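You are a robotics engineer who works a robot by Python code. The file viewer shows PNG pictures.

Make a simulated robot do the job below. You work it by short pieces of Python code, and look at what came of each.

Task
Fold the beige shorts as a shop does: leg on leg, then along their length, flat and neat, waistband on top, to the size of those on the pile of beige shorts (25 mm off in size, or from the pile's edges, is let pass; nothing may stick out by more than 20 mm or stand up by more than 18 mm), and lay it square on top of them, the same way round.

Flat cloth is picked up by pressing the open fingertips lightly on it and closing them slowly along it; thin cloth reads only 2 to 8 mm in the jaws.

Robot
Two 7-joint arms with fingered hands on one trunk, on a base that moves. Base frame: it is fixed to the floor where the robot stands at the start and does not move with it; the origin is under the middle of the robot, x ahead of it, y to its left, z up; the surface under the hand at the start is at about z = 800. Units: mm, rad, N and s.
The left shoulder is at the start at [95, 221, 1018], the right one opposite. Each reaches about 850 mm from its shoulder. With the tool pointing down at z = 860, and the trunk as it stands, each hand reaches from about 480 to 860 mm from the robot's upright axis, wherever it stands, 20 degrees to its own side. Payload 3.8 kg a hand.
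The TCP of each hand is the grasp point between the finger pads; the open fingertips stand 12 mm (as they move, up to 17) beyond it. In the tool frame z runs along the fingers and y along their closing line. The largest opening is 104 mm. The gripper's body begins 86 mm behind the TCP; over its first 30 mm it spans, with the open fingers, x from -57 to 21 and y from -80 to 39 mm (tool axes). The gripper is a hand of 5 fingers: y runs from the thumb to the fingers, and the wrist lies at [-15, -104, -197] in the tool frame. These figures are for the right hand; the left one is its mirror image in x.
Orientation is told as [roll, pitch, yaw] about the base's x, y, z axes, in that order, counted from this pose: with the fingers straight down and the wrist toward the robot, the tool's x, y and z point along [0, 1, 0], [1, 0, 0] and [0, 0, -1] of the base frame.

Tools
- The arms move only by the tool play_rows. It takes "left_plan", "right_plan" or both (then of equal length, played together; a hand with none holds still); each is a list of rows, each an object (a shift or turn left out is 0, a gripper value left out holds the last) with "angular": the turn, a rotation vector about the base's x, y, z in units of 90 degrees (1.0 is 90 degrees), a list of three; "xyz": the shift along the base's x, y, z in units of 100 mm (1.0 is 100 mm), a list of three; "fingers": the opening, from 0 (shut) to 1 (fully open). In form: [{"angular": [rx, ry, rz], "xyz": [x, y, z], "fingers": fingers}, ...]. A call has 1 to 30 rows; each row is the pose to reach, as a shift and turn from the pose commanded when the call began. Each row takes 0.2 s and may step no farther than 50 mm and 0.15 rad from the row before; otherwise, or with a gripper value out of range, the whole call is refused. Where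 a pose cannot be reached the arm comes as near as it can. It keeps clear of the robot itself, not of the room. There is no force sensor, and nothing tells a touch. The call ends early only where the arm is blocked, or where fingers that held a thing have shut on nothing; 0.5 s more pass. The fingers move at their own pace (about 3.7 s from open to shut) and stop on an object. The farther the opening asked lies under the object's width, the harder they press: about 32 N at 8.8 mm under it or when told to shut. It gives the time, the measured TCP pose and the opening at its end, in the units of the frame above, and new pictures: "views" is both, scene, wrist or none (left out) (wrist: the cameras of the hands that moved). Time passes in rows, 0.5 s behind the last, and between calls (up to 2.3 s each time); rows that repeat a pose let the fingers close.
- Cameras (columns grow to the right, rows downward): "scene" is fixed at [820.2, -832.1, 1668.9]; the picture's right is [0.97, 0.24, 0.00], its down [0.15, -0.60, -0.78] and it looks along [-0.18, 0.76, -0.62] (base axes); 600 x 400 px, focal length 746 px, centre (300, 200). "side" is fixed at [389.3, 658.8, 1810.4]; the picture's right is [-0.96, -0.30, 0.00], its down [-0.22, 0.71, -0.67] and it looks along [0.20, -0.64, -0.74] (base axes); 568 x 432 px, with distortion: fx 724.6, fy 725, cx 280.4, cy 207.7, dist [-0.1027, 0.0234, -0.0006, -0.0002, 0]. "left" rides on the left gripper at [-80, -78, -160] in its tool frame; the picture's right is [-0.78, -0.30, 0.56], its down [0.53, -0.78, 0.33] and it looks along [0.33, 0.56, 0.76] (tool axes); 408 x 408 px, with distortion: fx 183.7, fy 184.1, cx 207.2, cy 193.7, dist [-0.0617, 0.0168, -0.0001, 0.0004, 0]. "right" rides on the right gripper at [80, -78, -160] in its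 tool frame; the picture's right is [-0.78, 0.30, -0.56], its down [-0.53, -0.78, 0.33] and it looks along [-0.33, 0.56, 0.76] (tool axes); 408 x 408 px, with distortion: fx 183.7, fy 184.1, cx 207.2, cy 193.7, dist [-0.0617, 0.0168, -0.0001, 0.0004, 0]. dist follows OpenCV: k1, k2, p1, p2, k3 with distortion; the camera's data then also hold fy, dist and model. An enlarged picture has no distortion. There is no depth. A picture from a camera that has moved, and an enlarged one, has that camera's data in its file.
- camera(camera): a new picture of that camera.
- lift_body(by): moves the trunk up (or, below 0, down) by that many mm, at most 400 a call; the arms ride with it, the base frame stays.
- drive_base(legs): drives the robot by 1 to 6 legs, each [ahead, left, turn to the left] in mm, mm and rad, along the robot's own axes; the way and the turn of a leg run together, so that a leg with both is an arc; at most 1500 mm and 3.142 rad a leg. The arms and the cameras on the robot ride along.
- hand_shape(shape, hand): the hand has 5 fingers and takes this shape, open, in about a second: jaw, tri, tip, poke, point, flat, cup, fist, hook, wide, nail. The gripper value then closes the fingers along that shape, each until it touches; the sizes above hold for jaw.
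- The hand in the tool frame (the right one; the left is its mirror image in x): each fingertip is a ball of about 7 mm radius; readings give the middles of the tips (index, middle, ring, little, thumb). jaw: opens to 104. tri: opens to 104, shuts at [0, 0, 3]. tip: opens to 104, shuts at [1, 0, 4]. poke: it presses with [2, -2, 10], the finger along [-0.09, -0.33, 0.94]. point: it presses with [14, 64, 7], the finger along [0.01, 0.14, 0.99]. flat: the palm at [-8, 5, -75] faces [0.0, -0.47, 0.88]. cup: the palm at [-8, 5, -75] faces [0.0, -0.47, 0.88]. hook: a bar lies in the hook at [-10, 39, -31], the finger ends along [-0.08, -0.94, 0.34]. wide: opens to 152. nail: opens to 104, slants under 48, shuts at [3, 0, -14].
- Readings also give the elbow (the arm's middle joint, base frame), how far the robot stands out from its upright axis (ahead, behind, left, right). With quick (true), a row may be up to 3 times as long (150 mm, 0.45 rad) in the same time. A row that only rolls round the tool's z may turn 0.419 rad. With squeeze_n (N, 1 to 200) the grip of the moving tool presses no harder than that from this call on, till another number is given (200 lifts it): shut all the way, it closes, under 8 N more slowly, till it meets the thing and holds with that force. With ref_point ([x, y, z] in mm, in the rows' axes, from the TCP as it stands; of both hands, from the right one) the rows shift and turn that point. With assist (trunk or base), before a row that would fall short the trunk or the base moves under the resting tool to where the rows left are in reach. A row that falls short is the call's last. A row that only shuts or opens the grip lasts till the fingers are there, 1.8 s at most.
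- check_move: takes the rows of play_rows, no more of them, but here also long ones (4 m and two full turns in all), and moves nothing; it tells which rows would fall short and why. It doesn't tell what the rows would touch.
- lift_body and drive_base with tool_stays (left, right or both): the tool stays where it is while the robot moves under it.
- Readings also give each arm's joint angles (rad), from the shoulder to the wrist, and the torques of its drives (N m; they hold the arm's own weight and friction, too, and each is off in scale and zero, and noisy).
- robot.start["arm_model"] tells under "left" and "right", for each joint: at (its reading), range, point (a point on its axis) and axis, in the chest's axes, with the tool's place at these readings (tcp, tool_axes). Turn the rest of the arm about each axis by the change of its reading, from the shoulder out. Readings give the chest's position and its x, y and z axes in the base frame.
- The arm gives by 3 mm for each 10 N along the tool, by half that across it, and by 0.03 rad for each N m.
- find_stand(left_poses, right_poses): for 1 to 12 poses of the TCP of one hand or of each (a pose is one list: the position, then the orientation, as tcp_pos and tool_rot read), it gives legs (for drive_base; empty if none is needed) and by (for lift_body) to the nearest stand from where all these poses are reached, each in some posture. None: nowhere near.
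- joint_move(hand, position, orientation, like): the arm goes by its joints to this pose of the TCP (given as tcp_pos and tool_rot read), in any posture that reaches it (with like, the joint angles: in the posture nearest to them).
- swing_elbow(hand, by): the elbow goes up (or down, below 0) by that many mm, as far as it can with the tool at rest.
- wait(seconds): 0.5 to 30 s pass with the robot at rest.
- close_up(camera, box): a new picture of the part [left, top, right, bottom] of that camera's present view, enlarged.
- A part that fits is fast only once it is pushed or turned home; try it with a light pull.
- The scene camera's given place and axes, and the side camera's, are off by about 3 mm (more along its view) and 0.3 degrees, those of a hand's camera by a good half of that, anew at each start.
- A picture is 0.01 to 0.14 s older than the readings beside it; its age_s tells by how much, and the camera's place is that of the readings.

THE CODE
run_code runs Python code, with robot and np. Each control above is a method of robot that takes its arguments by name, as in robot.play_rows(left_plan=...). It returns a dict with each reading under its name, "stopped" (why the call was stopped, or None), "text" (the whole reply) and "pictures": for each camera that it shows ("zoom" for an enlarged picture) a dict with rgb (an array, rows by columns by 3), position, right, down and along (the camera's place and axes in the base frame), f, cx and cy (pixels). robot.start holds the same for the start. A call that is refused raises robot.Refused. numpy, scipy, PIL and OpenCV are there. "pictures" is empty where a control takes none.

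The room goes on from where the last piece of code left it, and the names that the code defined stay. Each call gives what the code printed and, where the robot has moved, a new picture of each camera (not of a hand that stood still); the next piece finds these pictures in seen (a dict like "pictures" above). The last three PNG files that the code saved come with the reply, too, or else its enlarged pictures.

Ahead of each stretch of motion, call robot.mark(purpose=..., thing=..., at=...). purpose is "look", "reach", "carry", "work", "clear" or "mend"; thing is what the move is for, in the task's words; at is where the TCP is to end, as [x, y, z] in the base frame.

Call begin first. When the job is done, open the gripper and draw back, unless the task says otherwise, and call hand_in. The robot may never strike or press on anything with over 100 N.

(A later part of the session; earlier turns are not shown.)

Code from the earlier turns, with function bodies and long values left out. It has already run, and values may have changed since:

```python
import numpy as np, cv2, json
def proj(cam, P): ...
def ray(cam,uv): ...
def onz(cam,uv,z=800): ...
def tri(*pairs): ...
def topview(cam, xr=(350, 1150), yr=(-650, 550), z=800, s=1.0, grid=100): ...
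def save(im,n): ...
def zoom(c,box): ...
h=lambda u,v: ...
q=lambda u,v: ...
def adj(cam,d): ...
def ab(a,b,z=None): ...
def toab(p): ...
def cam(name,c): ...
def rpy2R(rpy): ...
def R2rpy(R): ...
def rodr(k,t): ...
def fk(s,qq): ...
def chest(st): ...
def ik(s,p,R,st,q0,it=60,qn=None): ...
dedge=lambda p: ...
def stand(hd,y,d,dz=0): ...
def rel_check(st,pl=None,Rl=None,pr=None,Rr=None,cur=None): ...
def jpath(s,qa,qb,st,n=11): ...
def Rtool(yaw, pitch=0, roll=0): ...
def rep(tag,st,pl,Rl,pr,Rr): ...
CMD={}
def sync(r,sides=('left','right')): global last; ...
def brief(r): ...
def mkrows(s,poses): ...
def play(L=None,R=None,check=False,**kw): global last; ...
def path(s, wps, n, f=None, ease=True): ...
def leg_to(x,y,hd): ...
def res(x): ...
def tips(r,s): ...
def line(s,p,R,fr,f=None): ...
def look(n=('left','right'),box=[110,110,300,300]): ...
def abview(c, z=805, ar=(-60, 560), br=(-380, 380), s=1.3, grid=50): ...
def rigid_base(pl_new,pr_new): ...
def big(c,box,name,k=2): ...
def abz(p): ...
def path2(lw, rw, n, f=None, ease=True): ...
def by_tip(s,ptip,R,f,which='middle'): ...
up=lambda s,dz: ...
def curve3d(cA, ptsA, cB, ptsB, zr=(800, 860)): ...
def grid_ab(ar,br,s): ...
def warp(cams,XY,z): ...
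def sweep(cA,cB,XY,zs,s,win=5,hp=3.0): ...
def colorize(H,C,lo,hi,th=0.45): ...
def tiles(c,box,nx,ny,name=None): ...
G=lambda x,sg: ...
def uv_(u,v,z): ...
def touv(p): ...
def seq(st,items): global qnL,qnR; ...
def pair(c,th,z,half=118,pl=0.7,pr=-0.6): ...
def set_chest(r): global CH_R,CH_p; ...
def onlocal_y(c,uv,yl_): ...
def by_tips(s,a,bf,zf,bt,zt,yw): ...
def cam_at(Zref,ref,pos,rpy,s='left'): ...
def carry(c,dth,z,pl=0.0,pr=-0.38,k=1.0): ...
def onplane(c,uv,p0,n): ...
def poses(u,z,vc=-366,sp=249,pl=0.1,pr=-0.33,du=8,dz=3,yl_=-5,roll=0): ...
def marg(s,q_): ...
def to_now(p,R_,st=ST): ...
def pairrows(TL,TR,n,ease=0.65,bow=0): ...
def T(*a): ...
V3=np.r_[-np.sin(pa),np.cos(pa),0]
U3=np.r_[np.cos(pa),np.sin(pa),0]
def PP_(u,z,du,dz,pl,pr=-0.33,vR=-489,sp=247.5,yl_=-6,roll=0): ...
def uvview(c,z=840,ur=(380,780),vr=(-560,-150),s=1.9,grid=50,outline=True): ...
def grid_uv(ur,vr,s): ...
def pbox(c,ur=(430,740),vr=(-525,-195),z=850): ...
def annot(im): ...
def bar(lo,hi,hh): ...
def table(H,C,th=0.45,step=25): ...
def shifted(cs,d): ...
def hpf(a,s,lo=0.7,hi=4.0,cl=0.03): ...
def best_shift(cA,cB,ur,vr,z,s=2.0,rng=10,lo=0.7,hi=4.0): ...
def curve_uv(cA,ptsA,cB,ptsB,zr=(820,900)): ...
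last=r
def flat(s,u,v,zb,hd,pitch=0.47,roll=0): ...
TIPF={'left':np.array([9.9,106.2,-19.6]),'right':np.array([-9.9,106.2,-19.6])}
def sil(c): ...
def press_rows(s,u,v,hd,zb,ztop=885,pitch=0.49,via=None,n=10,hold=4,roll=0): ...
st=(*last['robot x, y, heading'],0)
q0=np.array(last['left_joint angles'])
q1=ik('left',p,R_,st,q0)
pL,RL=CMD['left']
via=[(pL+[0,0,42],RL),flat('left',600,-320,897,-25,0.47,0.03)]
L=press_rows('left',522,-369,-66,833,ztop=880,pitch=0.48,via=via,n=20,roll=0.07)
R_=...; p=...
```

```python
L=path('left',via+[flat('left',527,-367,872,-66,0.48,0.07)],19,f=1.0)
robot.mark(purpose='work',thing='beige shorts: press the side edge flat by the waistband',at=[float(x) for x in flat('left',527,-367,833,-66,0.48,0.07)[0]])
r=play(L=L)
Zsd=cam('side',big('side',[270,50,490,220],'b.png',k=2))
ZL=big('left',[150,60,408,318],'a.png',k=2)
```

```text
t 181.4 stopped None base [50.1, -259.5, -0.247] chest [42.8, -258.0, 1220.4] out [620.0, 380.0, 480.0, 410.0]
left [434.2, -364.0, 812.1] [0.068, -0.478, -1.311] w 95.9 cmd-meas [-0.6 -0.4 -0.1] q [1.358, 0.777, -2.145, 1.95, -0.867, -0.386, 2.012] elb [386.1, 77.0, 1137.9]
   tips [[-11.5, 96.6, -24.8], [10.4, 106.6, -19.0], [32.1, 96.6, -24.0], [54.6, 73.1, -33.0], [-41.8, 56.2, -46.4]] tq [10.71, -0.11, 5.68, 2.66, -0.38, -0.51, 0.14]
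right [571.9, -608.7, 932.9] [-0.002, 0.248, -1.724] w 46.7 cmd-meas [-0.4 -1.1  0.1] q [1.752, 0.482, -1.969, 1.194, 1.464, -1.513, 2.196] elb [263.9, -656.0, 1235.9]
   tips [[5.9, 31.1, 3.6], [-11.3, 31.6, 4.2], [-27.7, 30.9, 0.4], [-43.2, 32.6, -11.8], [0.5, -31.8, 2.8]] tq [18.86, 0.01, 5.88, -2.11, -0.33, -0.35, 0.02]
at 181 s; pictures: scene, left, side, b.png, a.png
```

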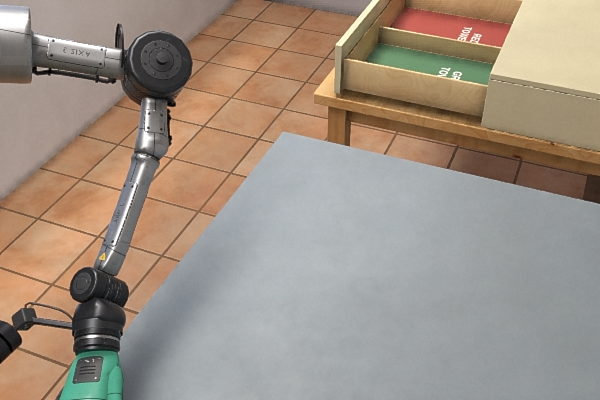

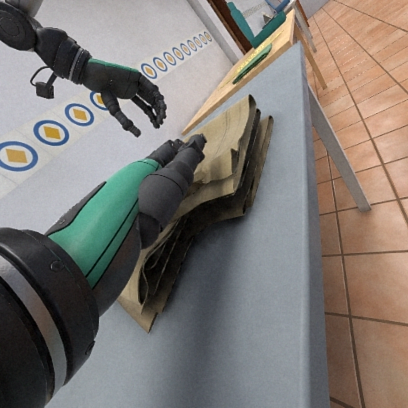

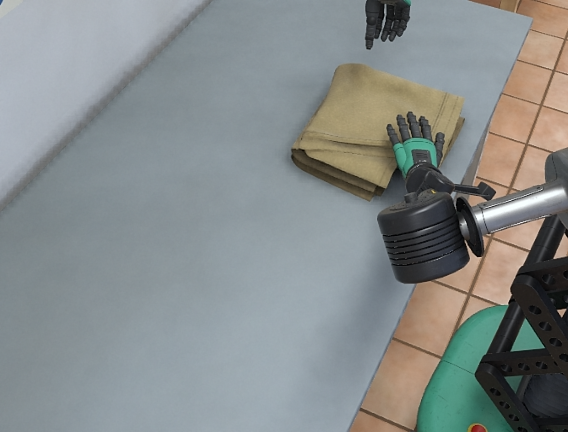

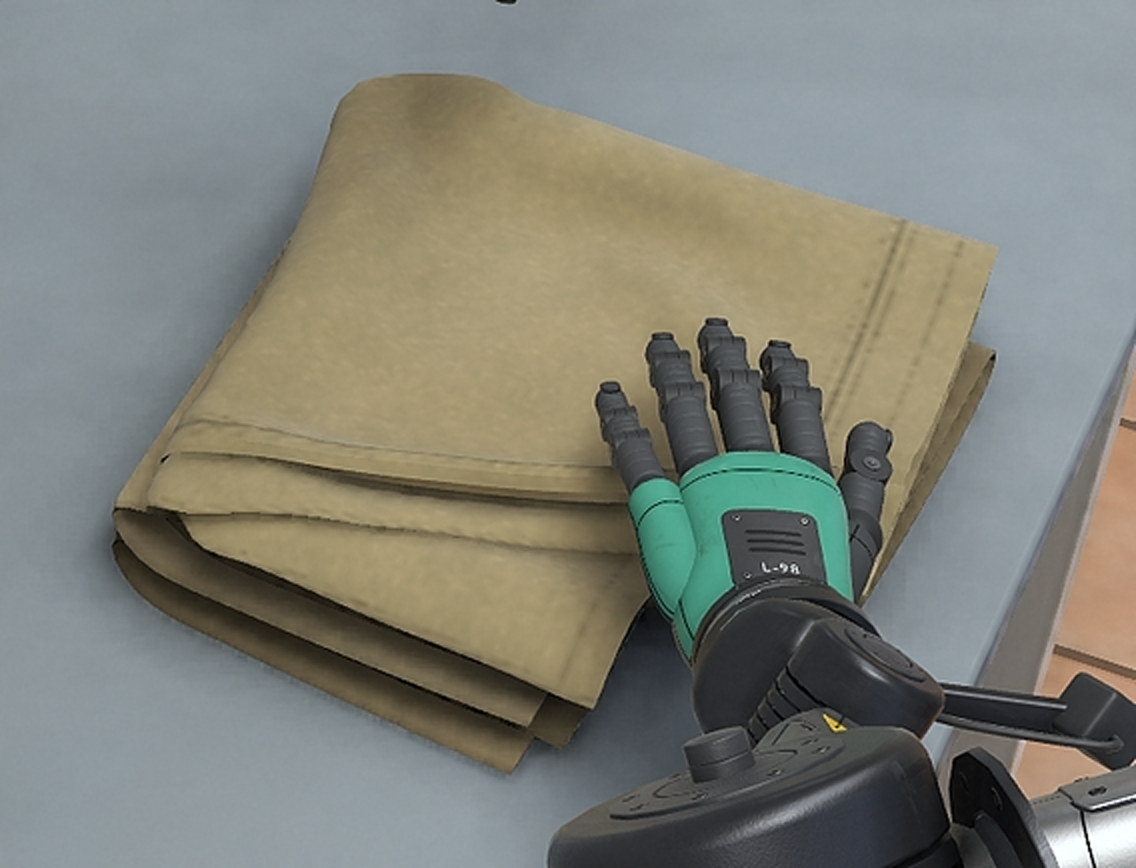

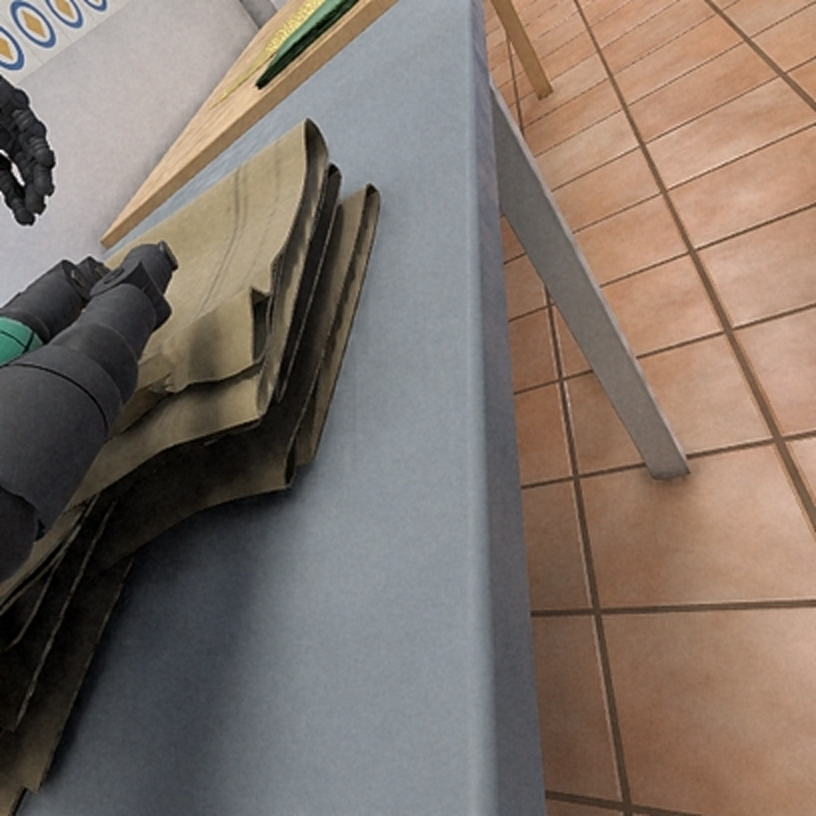

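```python
ZLw=big('left',[205,85,290,170],'a.png',k=2)
ZLp=big('left',[185,135,285,235],'c.png',k=2)
S4=cam('side',big('side',[420,80,490,160],'b.png',k=2))
print(np.round(touv(np.array(ZLw['position']))))
```

```text
[ 345. -202.  913.]
at 181 s; pictures: a.png, c.png, b.png
```

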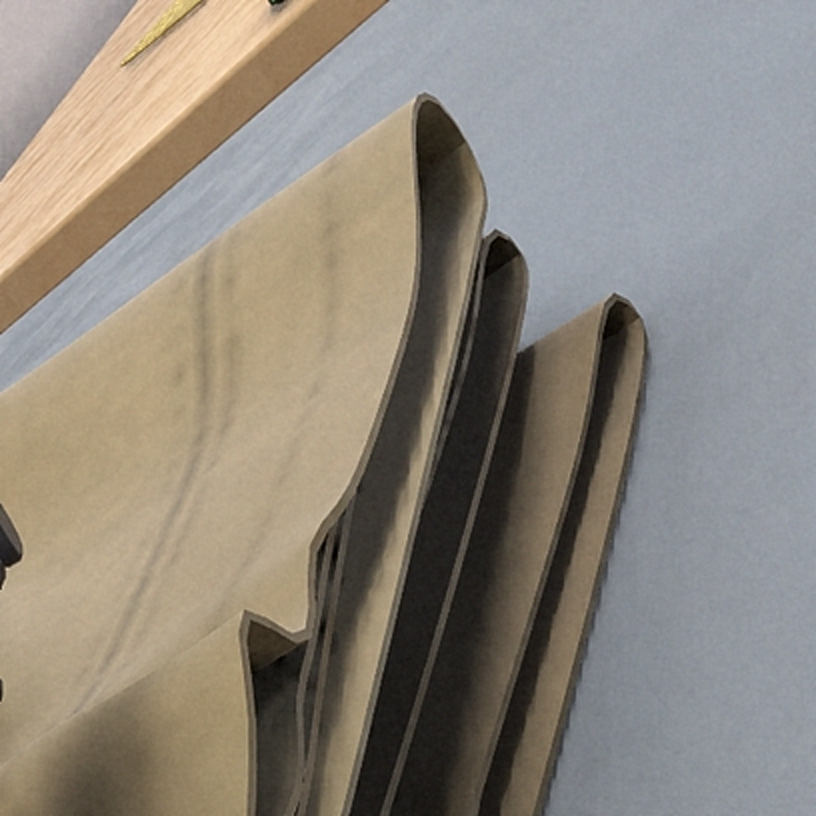

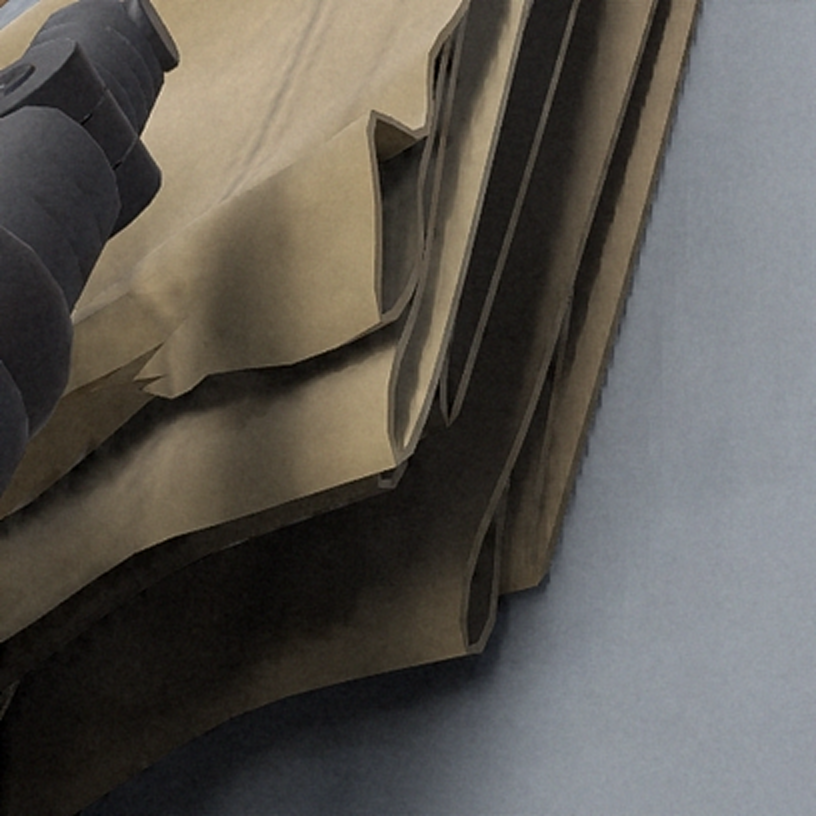

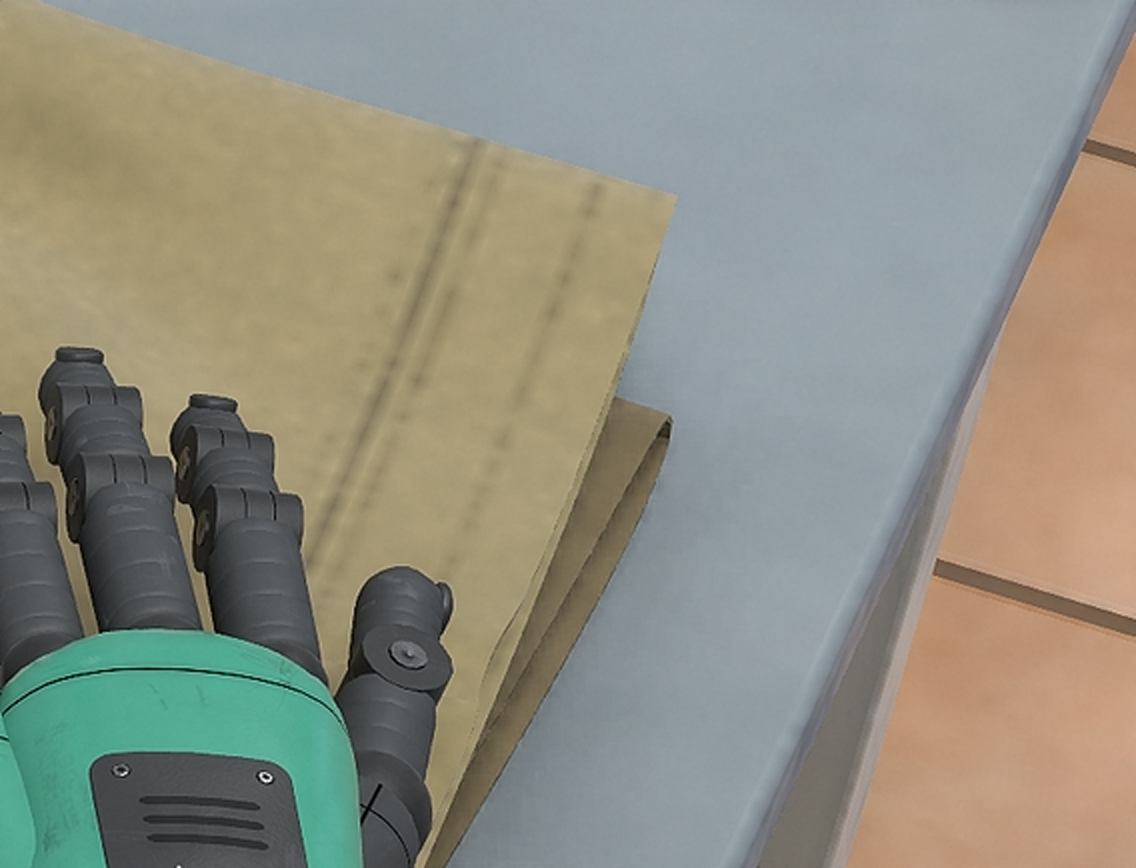

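```python
m_=T((ZLw,h(422,95)),(S4,h(677,197))); l_=T((ZLw,h(615,295)),(S4,h(669,417))); print('mine',m_,'lower',l_)
zl=l_[0][2]
for dz_ in (14,15.5,17): print('top pair right corner',np.round(touv(onz(ZLw,h(497,232),zl+dz_))))
print('my bottom layer at right',[np.round(touv(onz(ZLw,h(485,225),z))) for z in (828,831)])
print('pleat top',[np.round(touv(onplane(ZLp,h(372,113),uv_(u,0,0),U3))) for u in (441,445)])
print('my left corner',[np.round(touv(onplane(ZLp,h(400,460),uv_(u,0,0),U3))) for u in (441,445)])
print('top pair left corners',[np.round(touv(onplane(ZLp,h(*p),uv_(u,0,0),U3))) for u in (450,454) for p in [(388,487),(450,422)]])
print('lower pair left corners',[np.round(touv(onz(ZLp,h(*p),z))) for z in (800,804) for p in [(477,653),(540,587)]])
```

```text
mine (array([ 453., -514.,  851.]), array([1.2, 1.2])) lower (array([ 443., -505.,  806.]), array([1., 1.]))
top pair right corner [ 462. -528.  820.]
top pair right corner [ 460. -523.  822.]
top pair right corner [ 458. -517.  823.]
my bottom layer at right [array([ 456., -508.,  828.]), array([ 452., -497.,  831.])]
pleat top [array([ 441., -350.,  853.]), array([ 445., -356.,  851.])]
my left corner [array([ 441., -310.,  833.]), array([ 445., -314.,  830.])]
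top pair left corners [array([ 450., -315.,  826.]), array([ 450., -331.,  819.]), array([ 454., -319.,  823.]), array([ 454., -336.,  816.])]
lower pair left corners [array([ 455., -310.,  800.]), array([ 447., -318.,  800.]), array([ 451., -306.,  804.]), array([ 444., -314.,  804.])]
at 181 s; pictures: none, as the robot has not moved
```

```python
L=[(*flat('left',527,-367,z,-66,0.48,0.07),1.0) for z in (864,854,846,840,836,834,833,833,833,833)]
r=play(L=L)
print([np.round(touv(t),1) for t in tips(last,'left')])
ZL=big('left',[130,60,330,260],'a.png',k=2)
```

```text
t 183.9 stopped None base [50.1, -259.5, -0.247] chest [42.5, -257.7, 1220.0] out [620.0, 380.0, 480.0, 410.0]
left [433.6, -364.4, 776.0] [0.066, -0.489, -1.309] w 0.0 cmd-meas [-0. -0. -3.] q [1.21, 0.75, -2.072, 1.834, -1.056, -0.37, 2.128] elb [376.9, 72.2, 1107.1]
   tips [[-12.0, 96.2, -25.2], [9.5, 106.7, -19.9], [32.4, 97.5, -25.9], [55.1, 77.4, -39.1], [-39.7, 57.3, -47.4]] tq [8.72, -0.09, 3.69, 2.27, -0.19, 0.01, -0.04]
right [571.6, -608.6, 933.0] [-0.002, 0.248, -1.724] w 46.7 cmd-meas [-0.1 -1.2  0. ] q [1.754, 0.482, -1.969, 1.194, 1.464, -1.513, 2.196] elb [264.1, -655.9, 1235.0]
   tips [[5.9, 31.1, 3.6], [-11.3, 31.6, 4.2], [-27.7, 30.9, 0.4], [-43.2, 32.6, -11.8], [0.5, -31.8, 2.8]] tq [19.05, 0.01, 5.9, -1.98, -0.31, -0.34, 0.02]
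[array([ 502.1, -365.6,  842.7]), array([ 526.5, -366.9,  844.2]), array([ 542.3, -347.2,  846.5]), array([ 552.2, -315.9,  850. ]), array([ 457.7, -337.3,  842.4])]
at 184 s; pictures: scene, left, side, a.png
```

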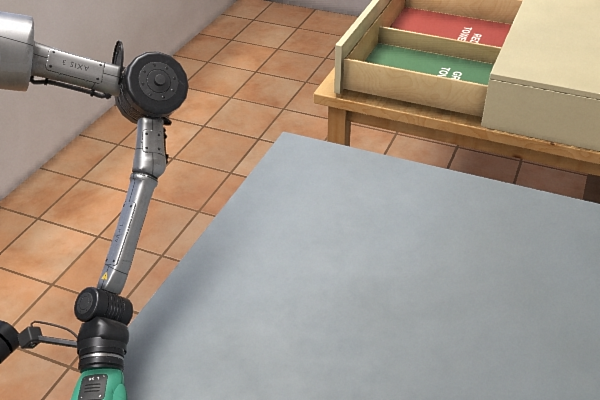

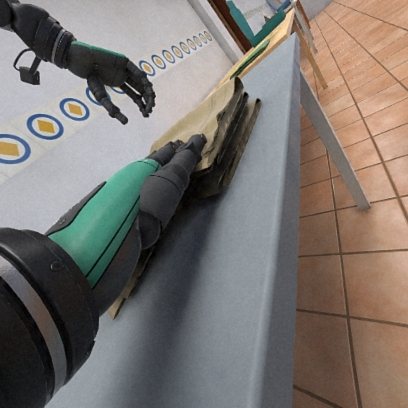

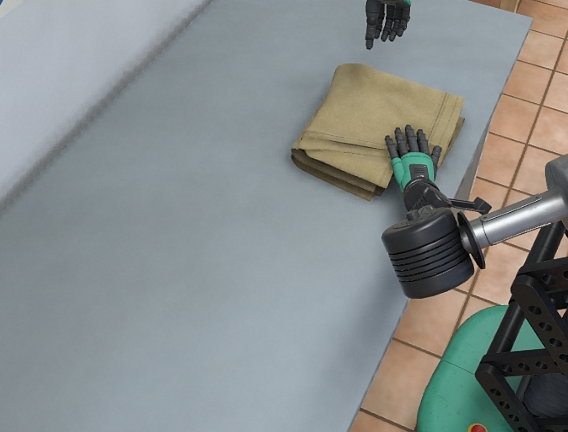

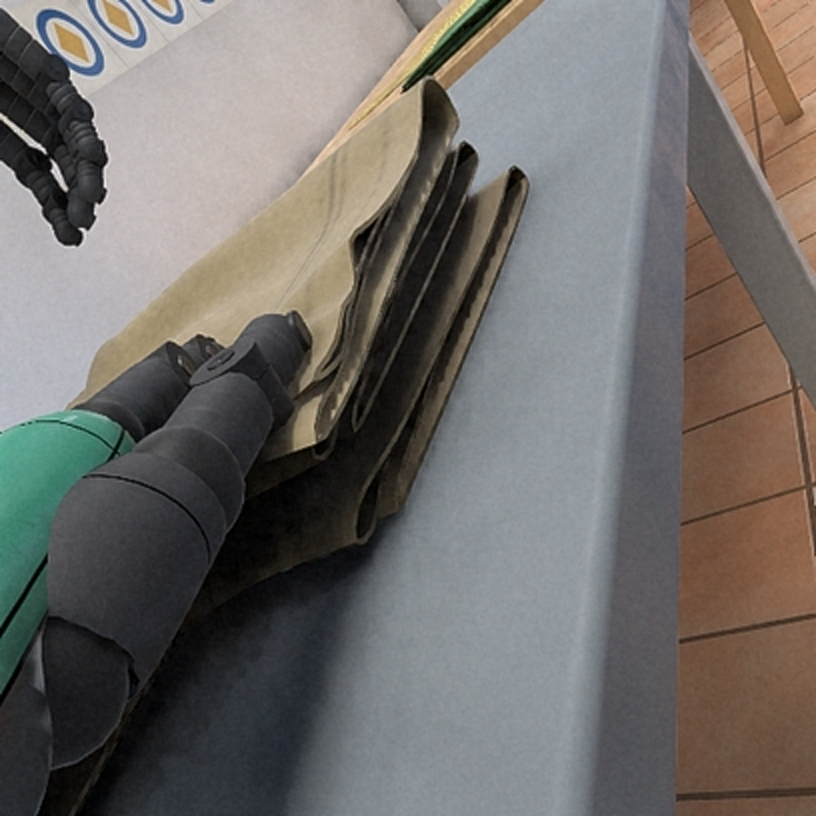

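```python
set_chest(last)
pL,RL=CMD['left']
via=[(pL+[0,0,45],RL),flat('left',640,-385,897,-55,0.47,0.03)]
L=press_rows('left',740,-398,-45,837,ztop=882,pitch=0.47,via=via,n=16,roll=0.0)
t=play(L=L,check=True)
p,R_=L[-1][:2]
print([np.round(touv(p+R_@np.array(x))) for x in [[-11.8,96.4,-24.7],[9.9,106.2,-19.6],[32.5,98.7,-24.0],[55.2,74.6,-35.8],[-41.4,56.7,-46.8],[15,-104,-197],[-80,-78,-160]]])
```

```text
every row is in reach
left fingertips at the last pose, as now bent (base frame): [[646.0, -512.0, 845.0], [671.0, -507.0, 845.0], [683.0, -486.0, 844.0], [686.0, -452.0, 847.0], [596.0, -492.0, 846.0]]
[array([ 717., -406.,  844.]), array([ 740., -398.,  844.]), array([ 750., -376.,  844.]), array([ 747., -341.,  844.]), array([ 664., -394.,  846.]), array([ 554., -205.,  907.]), array([ 515., -300.,  886.])]
at 184 s; pictures: scene, side
```

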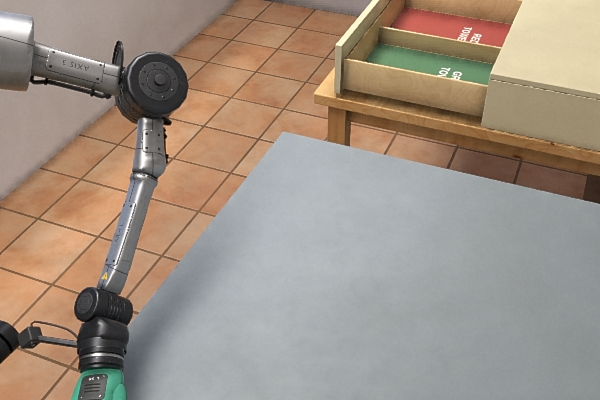

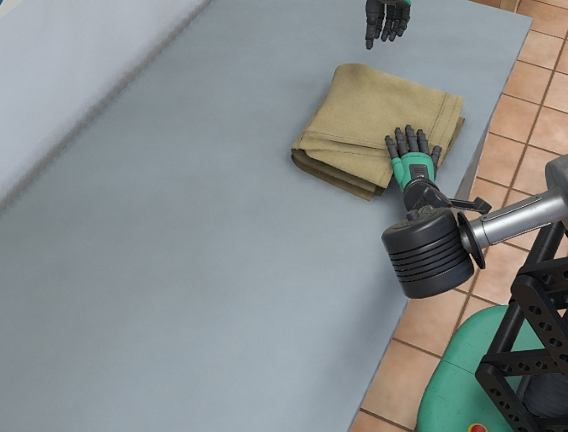

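```python
robot.mark(purpose='work',thing='beige shorts: press the cross fold flat',at=[float(x) for x in L[-1][0]])
r=play(L=L)
print([np.round(touv(t),1) for t in tips(last,'left')])
Zsd=cam('side',big('side',[270,50,490,220],'b.png',k=2))
ZRb=zoom('right',[0,180,228,408])
save(uvview(ZRb,848,(640,770),(-530,-280),4,20),'c.png')
ZL=big('left',[190,0,408,218],'a.png',k=2)
```

```text
t 189.2 stopped None base [50.1, -259.5, -0.247] chest [42.5, -258.1, 1220.7] out [680.0, 380.0, 370.0, 410.0]
left [611.4, -443.5, 781.2] [-0.002, -0.473, -0.944] w 0.0 cmd-meas [-0.4 -0.7 -2.8] q [1.241, 0.358, -1.936, 1.213, -0.641, -0.288, 2.136] elb [401.9, -42.0, 1097.0]
   tips [[-12.1, 95.9, -26.1], [10.8, 105.4, -20.2], [32.7, 98.5, -24.0], [53.9, 76.4, -36.3], [-39.7, 57.3, -47.4]] tq [12.03, -0.42, 3.66, 0.42, -0.2, -0.12, -0.03]
right [571.5, -608.8, 932.8] [-0.002, 0.248, -1.724] w 46.7 cmd-meas [ 0.  -1.   0.2] q [1.751, 0.48, -1.97, 1.192, 1.464, -1.513, 2.196] elb [263.8, -656.1, 1235.9]
   tips [[5.9, 31.1, 3.6], [-11.3, 31.6, 4.2], [-27.7, 30.9, 0.4], [-43.2, 32.6, -11.8], [0.5, -31.8, 2.8]] tq [19.2, -0.1, 5.92, -1.93, -0.31, -0.37, 0.02]
[array([ 715.9, -404.2,  848.1]), array([ 740. , -396. ,  847.2]), array([ 750. , -375. ,  847.4]), array([ 747.3, -342.1,  848.2]), array([ 665.3, -392.3,  849.6])]
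at 189 s; pictures: scene, left, side, b.png, c.png, a.png
```

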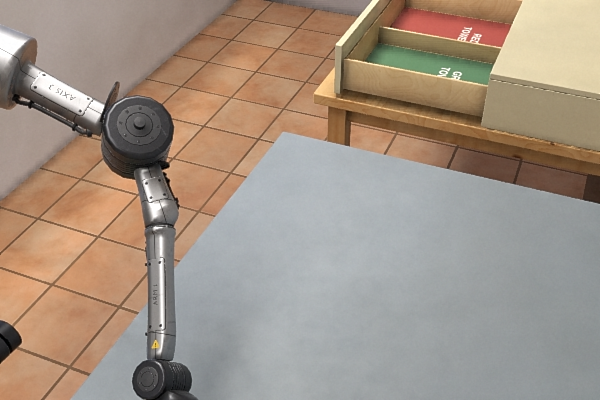

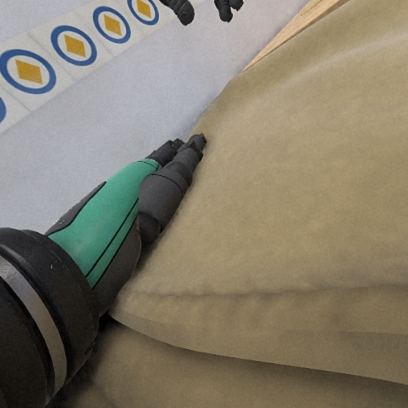

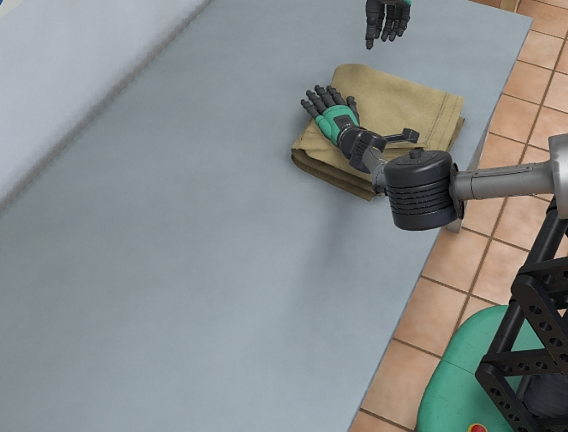

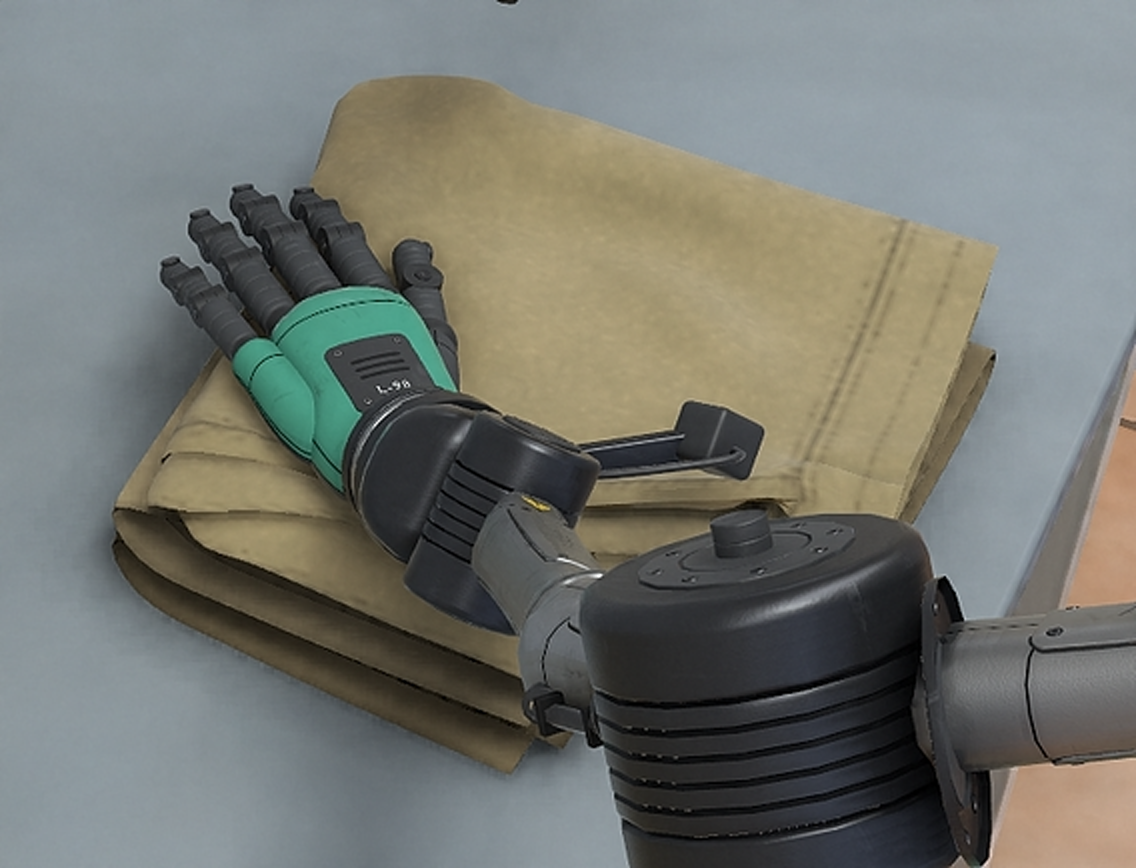

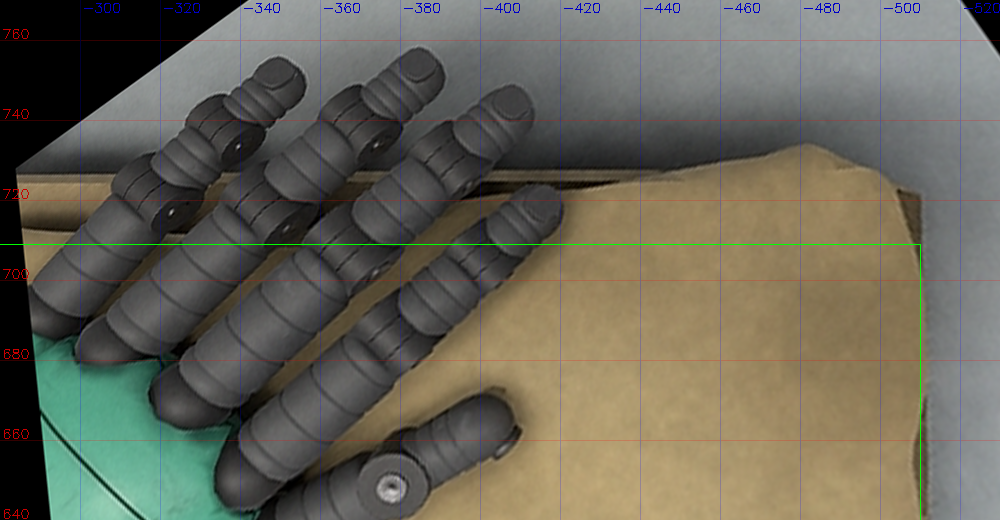

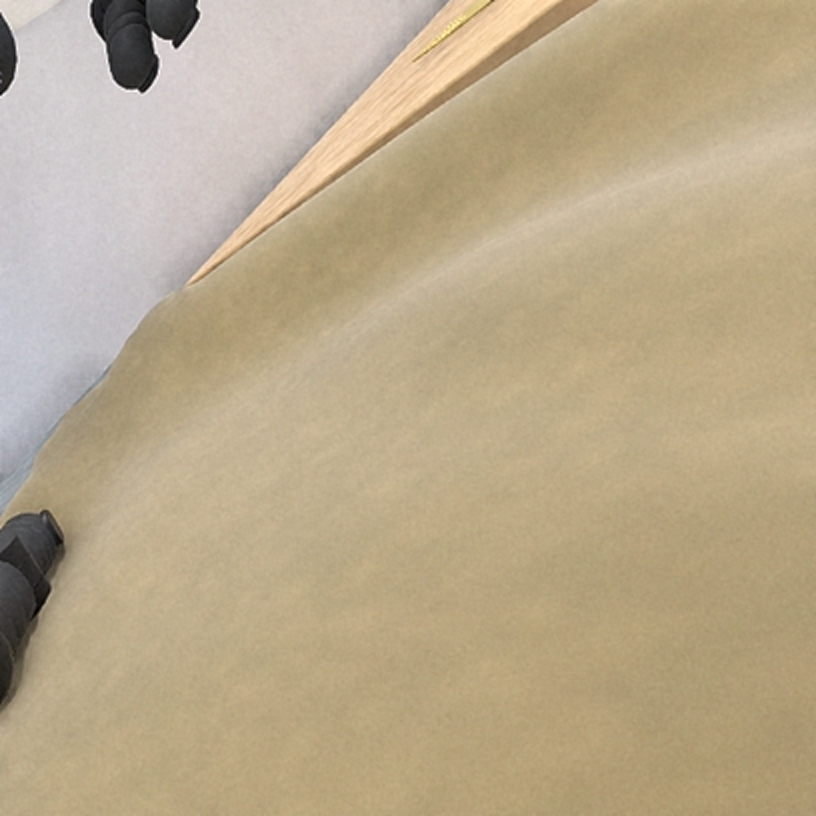

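```python
print(np.round(touv(np.array(ZL['position']))))
pts=[(25,480),(35,452),(100,378),(150,315),(170,293),(190,287),(260,237),(340,178),(420,118),(520,48),(590,2)]
for vv in (-475,-495):
    print(vv,[tuple(np.round(touv(onplane(ZL,h(*p),uv_(0,vv,0),V3)))[[0,2]].astype(int).tolist()) for p in pts])
print('u=705',[tuple(np.round(touv(onplane(ZL,h(*p),uv_(705,0,0),U3)))[[1,2]].astype(int).tolist()) for p in pts[:5]])
set_chest(last); st=(*last['robot x, y, heading'],0); q0=np.array(last['left_joint angles'])
for hd,u,v in [(-45,735,-495),(-35,735,-490),(-25,735,-485),(-15,735,-480)]:
    p,R_=flat('left',u,v,837,hd,0.47); a=ik('left',p,R_,st,q0); print(hd,a[0],round(a[1]),'wrist',np.round(touv(p+R_@np.array([15,-104,-197]))),'cam',np.round(touv(p+R_@np.array([-80,-78,-160]))),'elbow',np.round(touv(a[2][3])))
```

```text
[ 516. -300.  888.]
-475 [(762, 847), (744, 855), (692, 863), (661, 869), (652, 870), (645, 868), (622, 868), (600, 867), (583, 867), (566, 866), (556, 865)]
-495 [(790, 843), (771, 851), (712, 860), (678, 867), (667, 868), (660, 866), (634, 865), (610, 865), (591, 864), (572, 864), (561, 862)]
u=705 [(-434, 857), (-445, 860), (-488, 861), (-528, 863), (-544, 863)]
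-45 [ 0.95  0.08 -1.45  0.94 -0.09 -0.24  1.14] 0 wrist [ 549. -302.  907.] cam [ 510. -398.  886.] elbow [ 368.  -57. 1034.]
-35 [ 0.85  0.03 -1.32  0.99 -0.29 -0.46  1.24] 0 wrist [ 519. -332.  907.] cam [ 497. -433.  886.] elbow [ 348.  -71. 1014.]
-25 [ 0.82 -0.06 -1.32  0.96 -0.42 -0.66  1.4 ] 0 wrist [ 494. -367.  907.] cam [ 490. -470.  886.] elbow [ 338.  -96. 1010.]
-15 [ 0.83 -0.19 -1.35  0.83 -0.48 -0.84  1.54] 0 wrist [ 478. -406.  907.] cam [ 492. -508.  886.] elbow [ 331. -132. 1018.]
at 189 s; pictures: none, as the robot has not moved
```

```python
set_chest(last)
THR=np.array([0.5,-31.8,2.8])
def thumbR(u,v,z,pitch=-0.15,roll=0.2):
    R_=Rtool(np.radians(-98.8),pitch,roll); return uv_(u,v,z)-R_@THR,R_
pL,RL=CMD['left']
Wl=[(pL+[0,0,40],RL),flat('left',670,-385,900,-35,0.47),flat('left',630,-385,900,-25,0.47)]
Wr=[thumbR(715,-482,925,-0.2,0.1),thumbR(749,-482,885),thumbR(749,-482,841)]
L=path('left',Wl,12,f=1.0); R=path('right',Wr,12,f=0.45)
R+=[(*thumbR(u,-482,840),0.45) for u in (745,740,735,730,726,725,725)]; L+=[L[-1]]*7
t=play(L=L,R=R,check=True)
p,R_=R[-1][:2]
print([np.round(touv(p+R_@np.array(x))) for x in last['right_fingertips']])
st=(*last['robot x, y, heading'],0); print(ik('right',R[11][0],R[11][1],st,np.array(last['right_joint angles']))[:2])
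```

```text
every row is in reach
left fingertips at the last pose, as now bent (base frame): [[542.0, -489.0, 909.0], [563.0, -476.0, 907.0], [568.0, -453.0, 907.0], [559.0, -421.0, 909.0], [489.0, -487.0, 909.0]]
right fingertips at the last pose, as now bent (base frame): [[639.0, -649.0, 830.0], [622.0, -646.0, 827.0], [605.0, -644.0, 827.0], [588.0, -644.0, 836.0], [642.0, -587.0, 839.0]]
[array([ 731., -544.,  831.]), array([ 714., -544.,  827.]), array([ 697., -544.,  827.]), array([ 679., -547.,  836.]), array([ 725., -482.,  840.])]
(array([ 1.29,  0.07, -1.3 ,  0.42,  0.66, -1.34,  2.02]), np.float64(1.0151142836476073e-08))
at 189 s; pictures: scene, side
```

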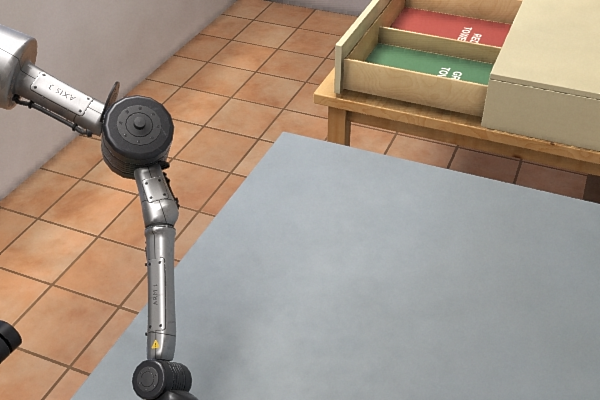

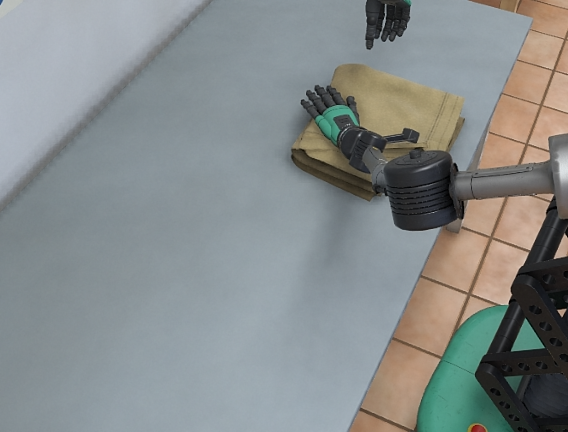

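```python
robot.mark(purpose='work',thing='beige shorts: square the far right corner',at=[float(x) for x in R[-1][0]])
r=play(L=L,R=R)
Zsd=cam('side',big('side',[270,50,490,220],'b.png',k=2))
cR1=robot.camera(camera='right')['pictures']['right']; ZRb=zoom('right',[60,150,318,408])
save(uvview(ZRb,848,(420,770),(-540,-280),2.6,20),'c.png')
ZL=big('left',[190,0,408,218],'a.png',k=2)
```

```text
t 193.0 stopped None base [50.1, -259.5, -0.247] chest [43.0, -257.9, 1220.9] out [670.0, 380.0, 360.0, 340.0]
left [486.4, -436.8, 841.7] [0.0, -0.471, -0.592] w 95.9 cmd-meas [-0.3 -1.4 -0.3] q [1.426, 0.328, -2.121, 1.852, -0.105, -1.171, 1.967] elb [417.9, -52.1, 1142.1]
   tips [[-12.0, 95.9, -25.0], [10.8, 105.4, -20.2], [32.7, 98.5, -24.0], [53.9, 76.4, -36.3], [-40.6, 55.9, -46.7]] tq [13.33, -1.34, 6.18, 1.77, -0.94, -0.51, 0.07]
right [636.7, -618.0, 837.7] [0.199, 0.148, -1.722] w 46.5 cmd-meas [-0.9 -1.7  0.2] q [1.525, 0.223, -2.046, 0.778, 1.306, -1.255, 2.283] elb [295.9, -590.1, 1171.0]
   tips [[5.9, 31.1, 3.6], [-11.3, 31.6, 4.2], [-27.7, 30.9, 0.4], [-43.2, 32.6, -11.8], [-0.3, -30.8, 3.1]] tq [20.05, 0.5, 3.97, -2.61, -0.34, -0.45, -0.06]
at 193 s; pictures: scene, right, left, side, b.png, c.png, a.png
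```

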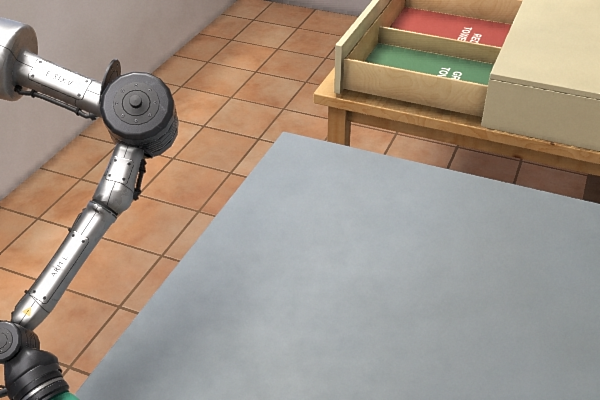

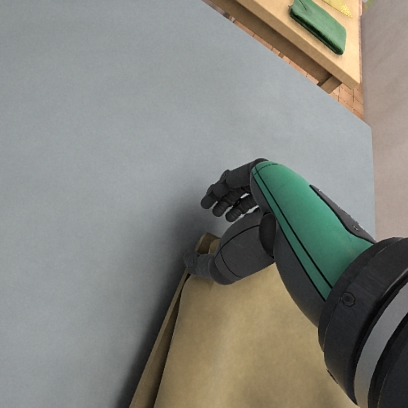

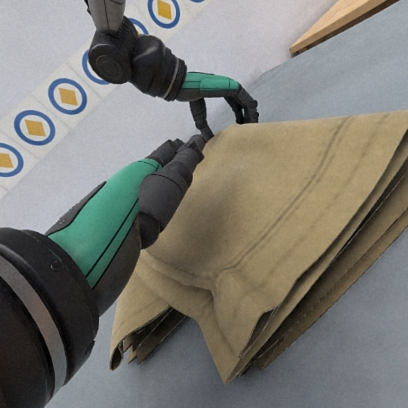

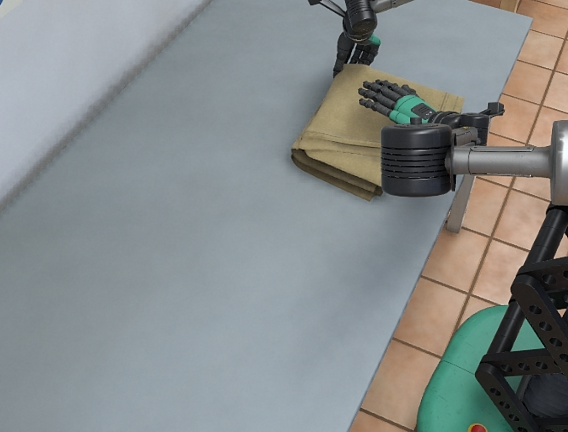

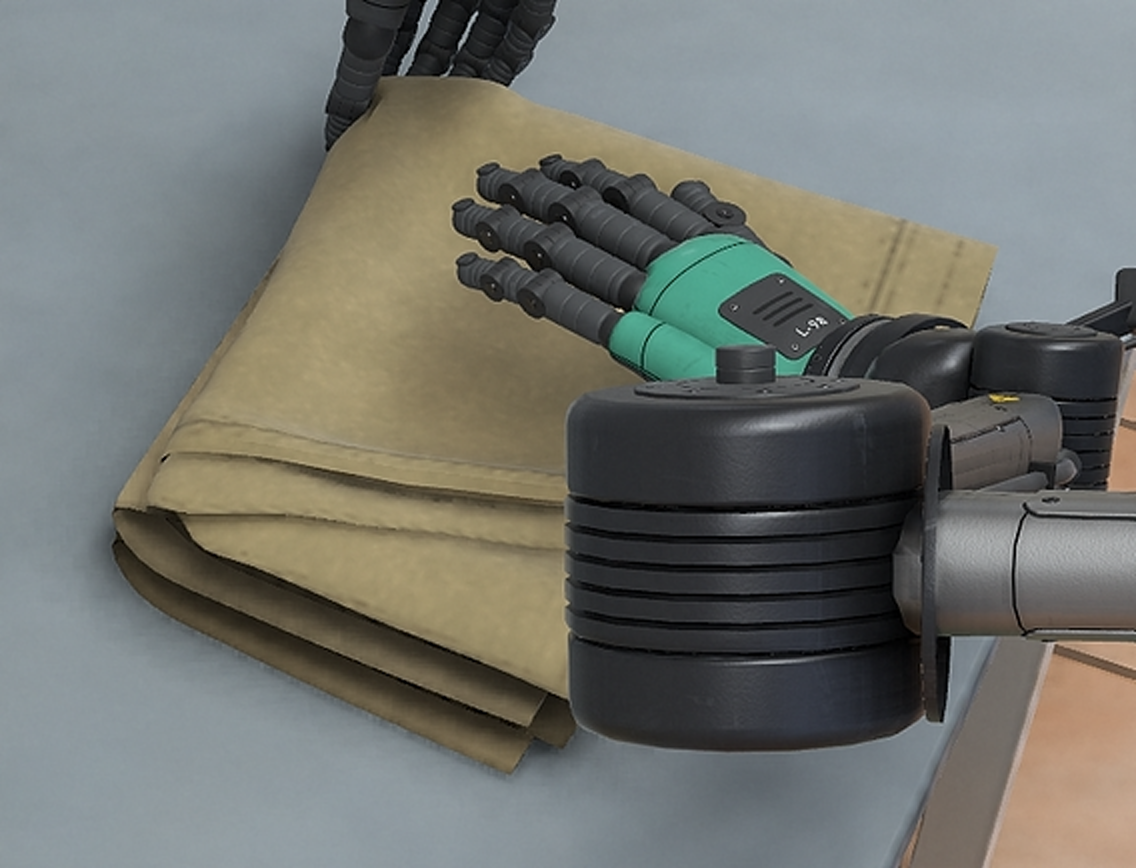

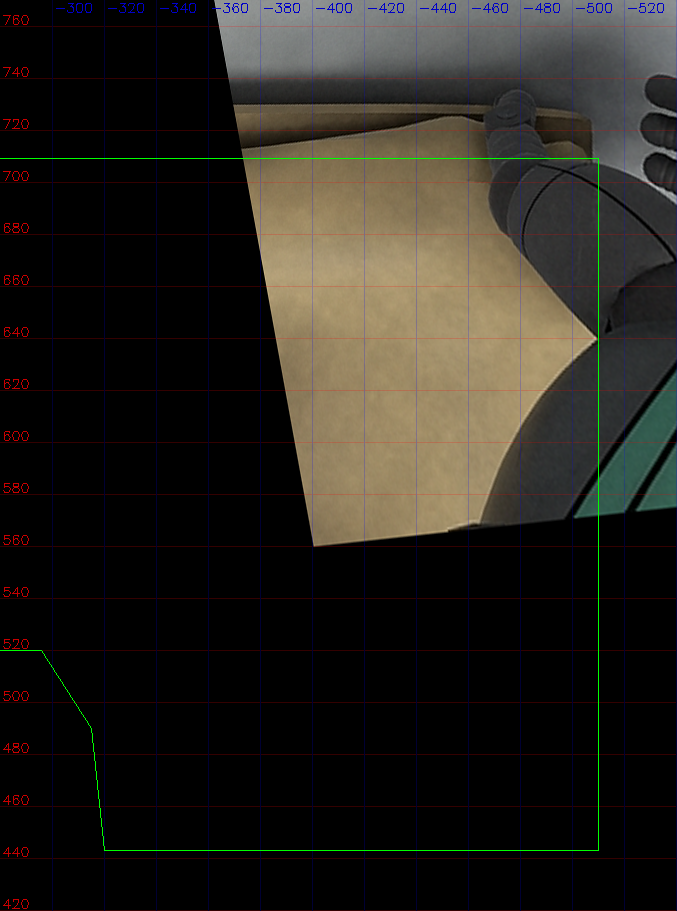

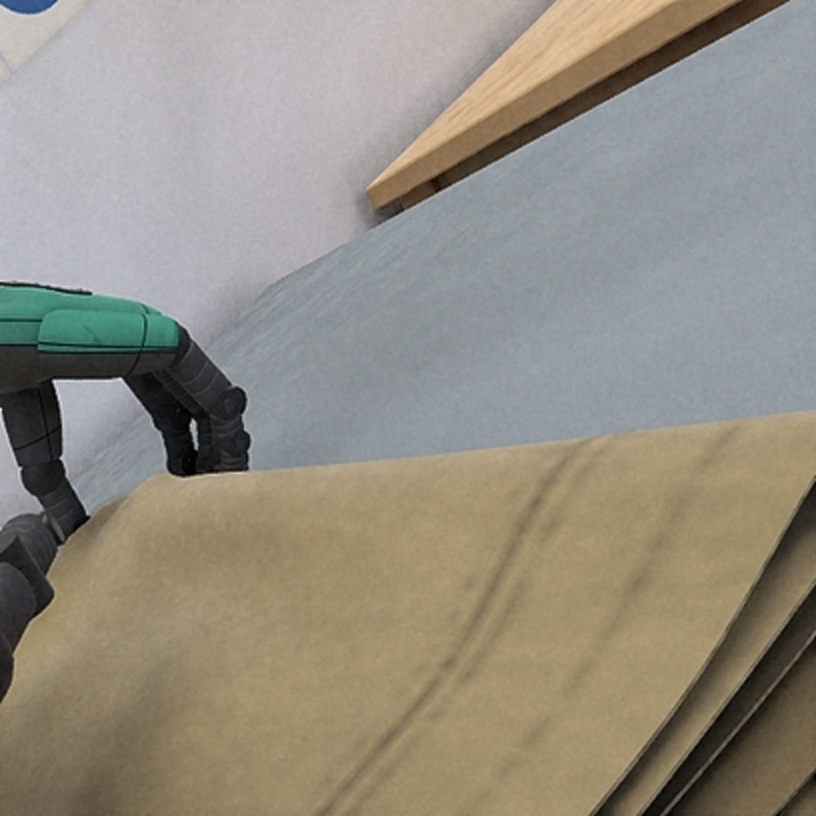

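```python
R=path('right',[thumbR(742,-482,846),thumbR(742,-490,890),(uv_(640,-560,1000),Rtool(np.radians(-98.8),-0.2,0.0))],11,f=0.45)
robot.mark(purpose='clear',thing='beige shorts on the pile',at=[float(x) for x in R[-1][0]])
r=play(R=R)
Zsd=cam('side',big('side',[270,50,490,220],'b.png',k=2))
cR1=robot.camera(camera='right')['pictures']['right']; ZRb=zoom('right',[60,190,278,408])
print(np.round(touv(np.array(ZRb['position']))))
save(uvview(ZRb,848,(420,770),(-540,-280),2.6,20),'c.png')
```

```text
t 195.8 stopped None base [50.0, -259.5, -0.247] chest [43.0, -258.3, 1219.4] out [610.0, 380.0, 360.0, 450.0]
left [486.4, -437.2, 841.6] [0.0, -0.471, -0.592] w 95.9 cmd-meas [-0.3 -1.  -0.2] q [1.429, 0.33, -2.119, 1.855, -0.103, -1.173, 1.965] elb [419.1, -52.1, 1140.9]
   tips [[-12.0, 95.9, -25.0], [10.8, 105.4, -20.2], [32.7, 98.5, -24.0], [53.9, 76.4, -36.3], [-40.6, 55.9, -46.7]] tq [12.75, -2.27, 5.84, 1.39, -0.98, -0.48, 0.07]
right [546.3, -651.6, 999.7] [0.002, 0.201, -1.724] w 46.2 cmd-meas [-0.6 -0.7  0.3] q [1.909, 0.621, -1.99, 1.34, 1.468, -1.613, 2.155] elb [231.8, -685.8, 1271.1]
   tips [[5.9, 31.1, 3.6], [-11.3, 31.6, 4.2], [-27.7, 30.9, 0.4], [-43.2, 32.6, -11.8], [-0.3, -30.8, 3.1]] tq [17.49, -1.25, 6.34, -2.55, -0.31, -0.42, -0.02]
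[ 721. -515. 1172.]
at 196 s; pictures: scene, right, side, b.png, c.png
```

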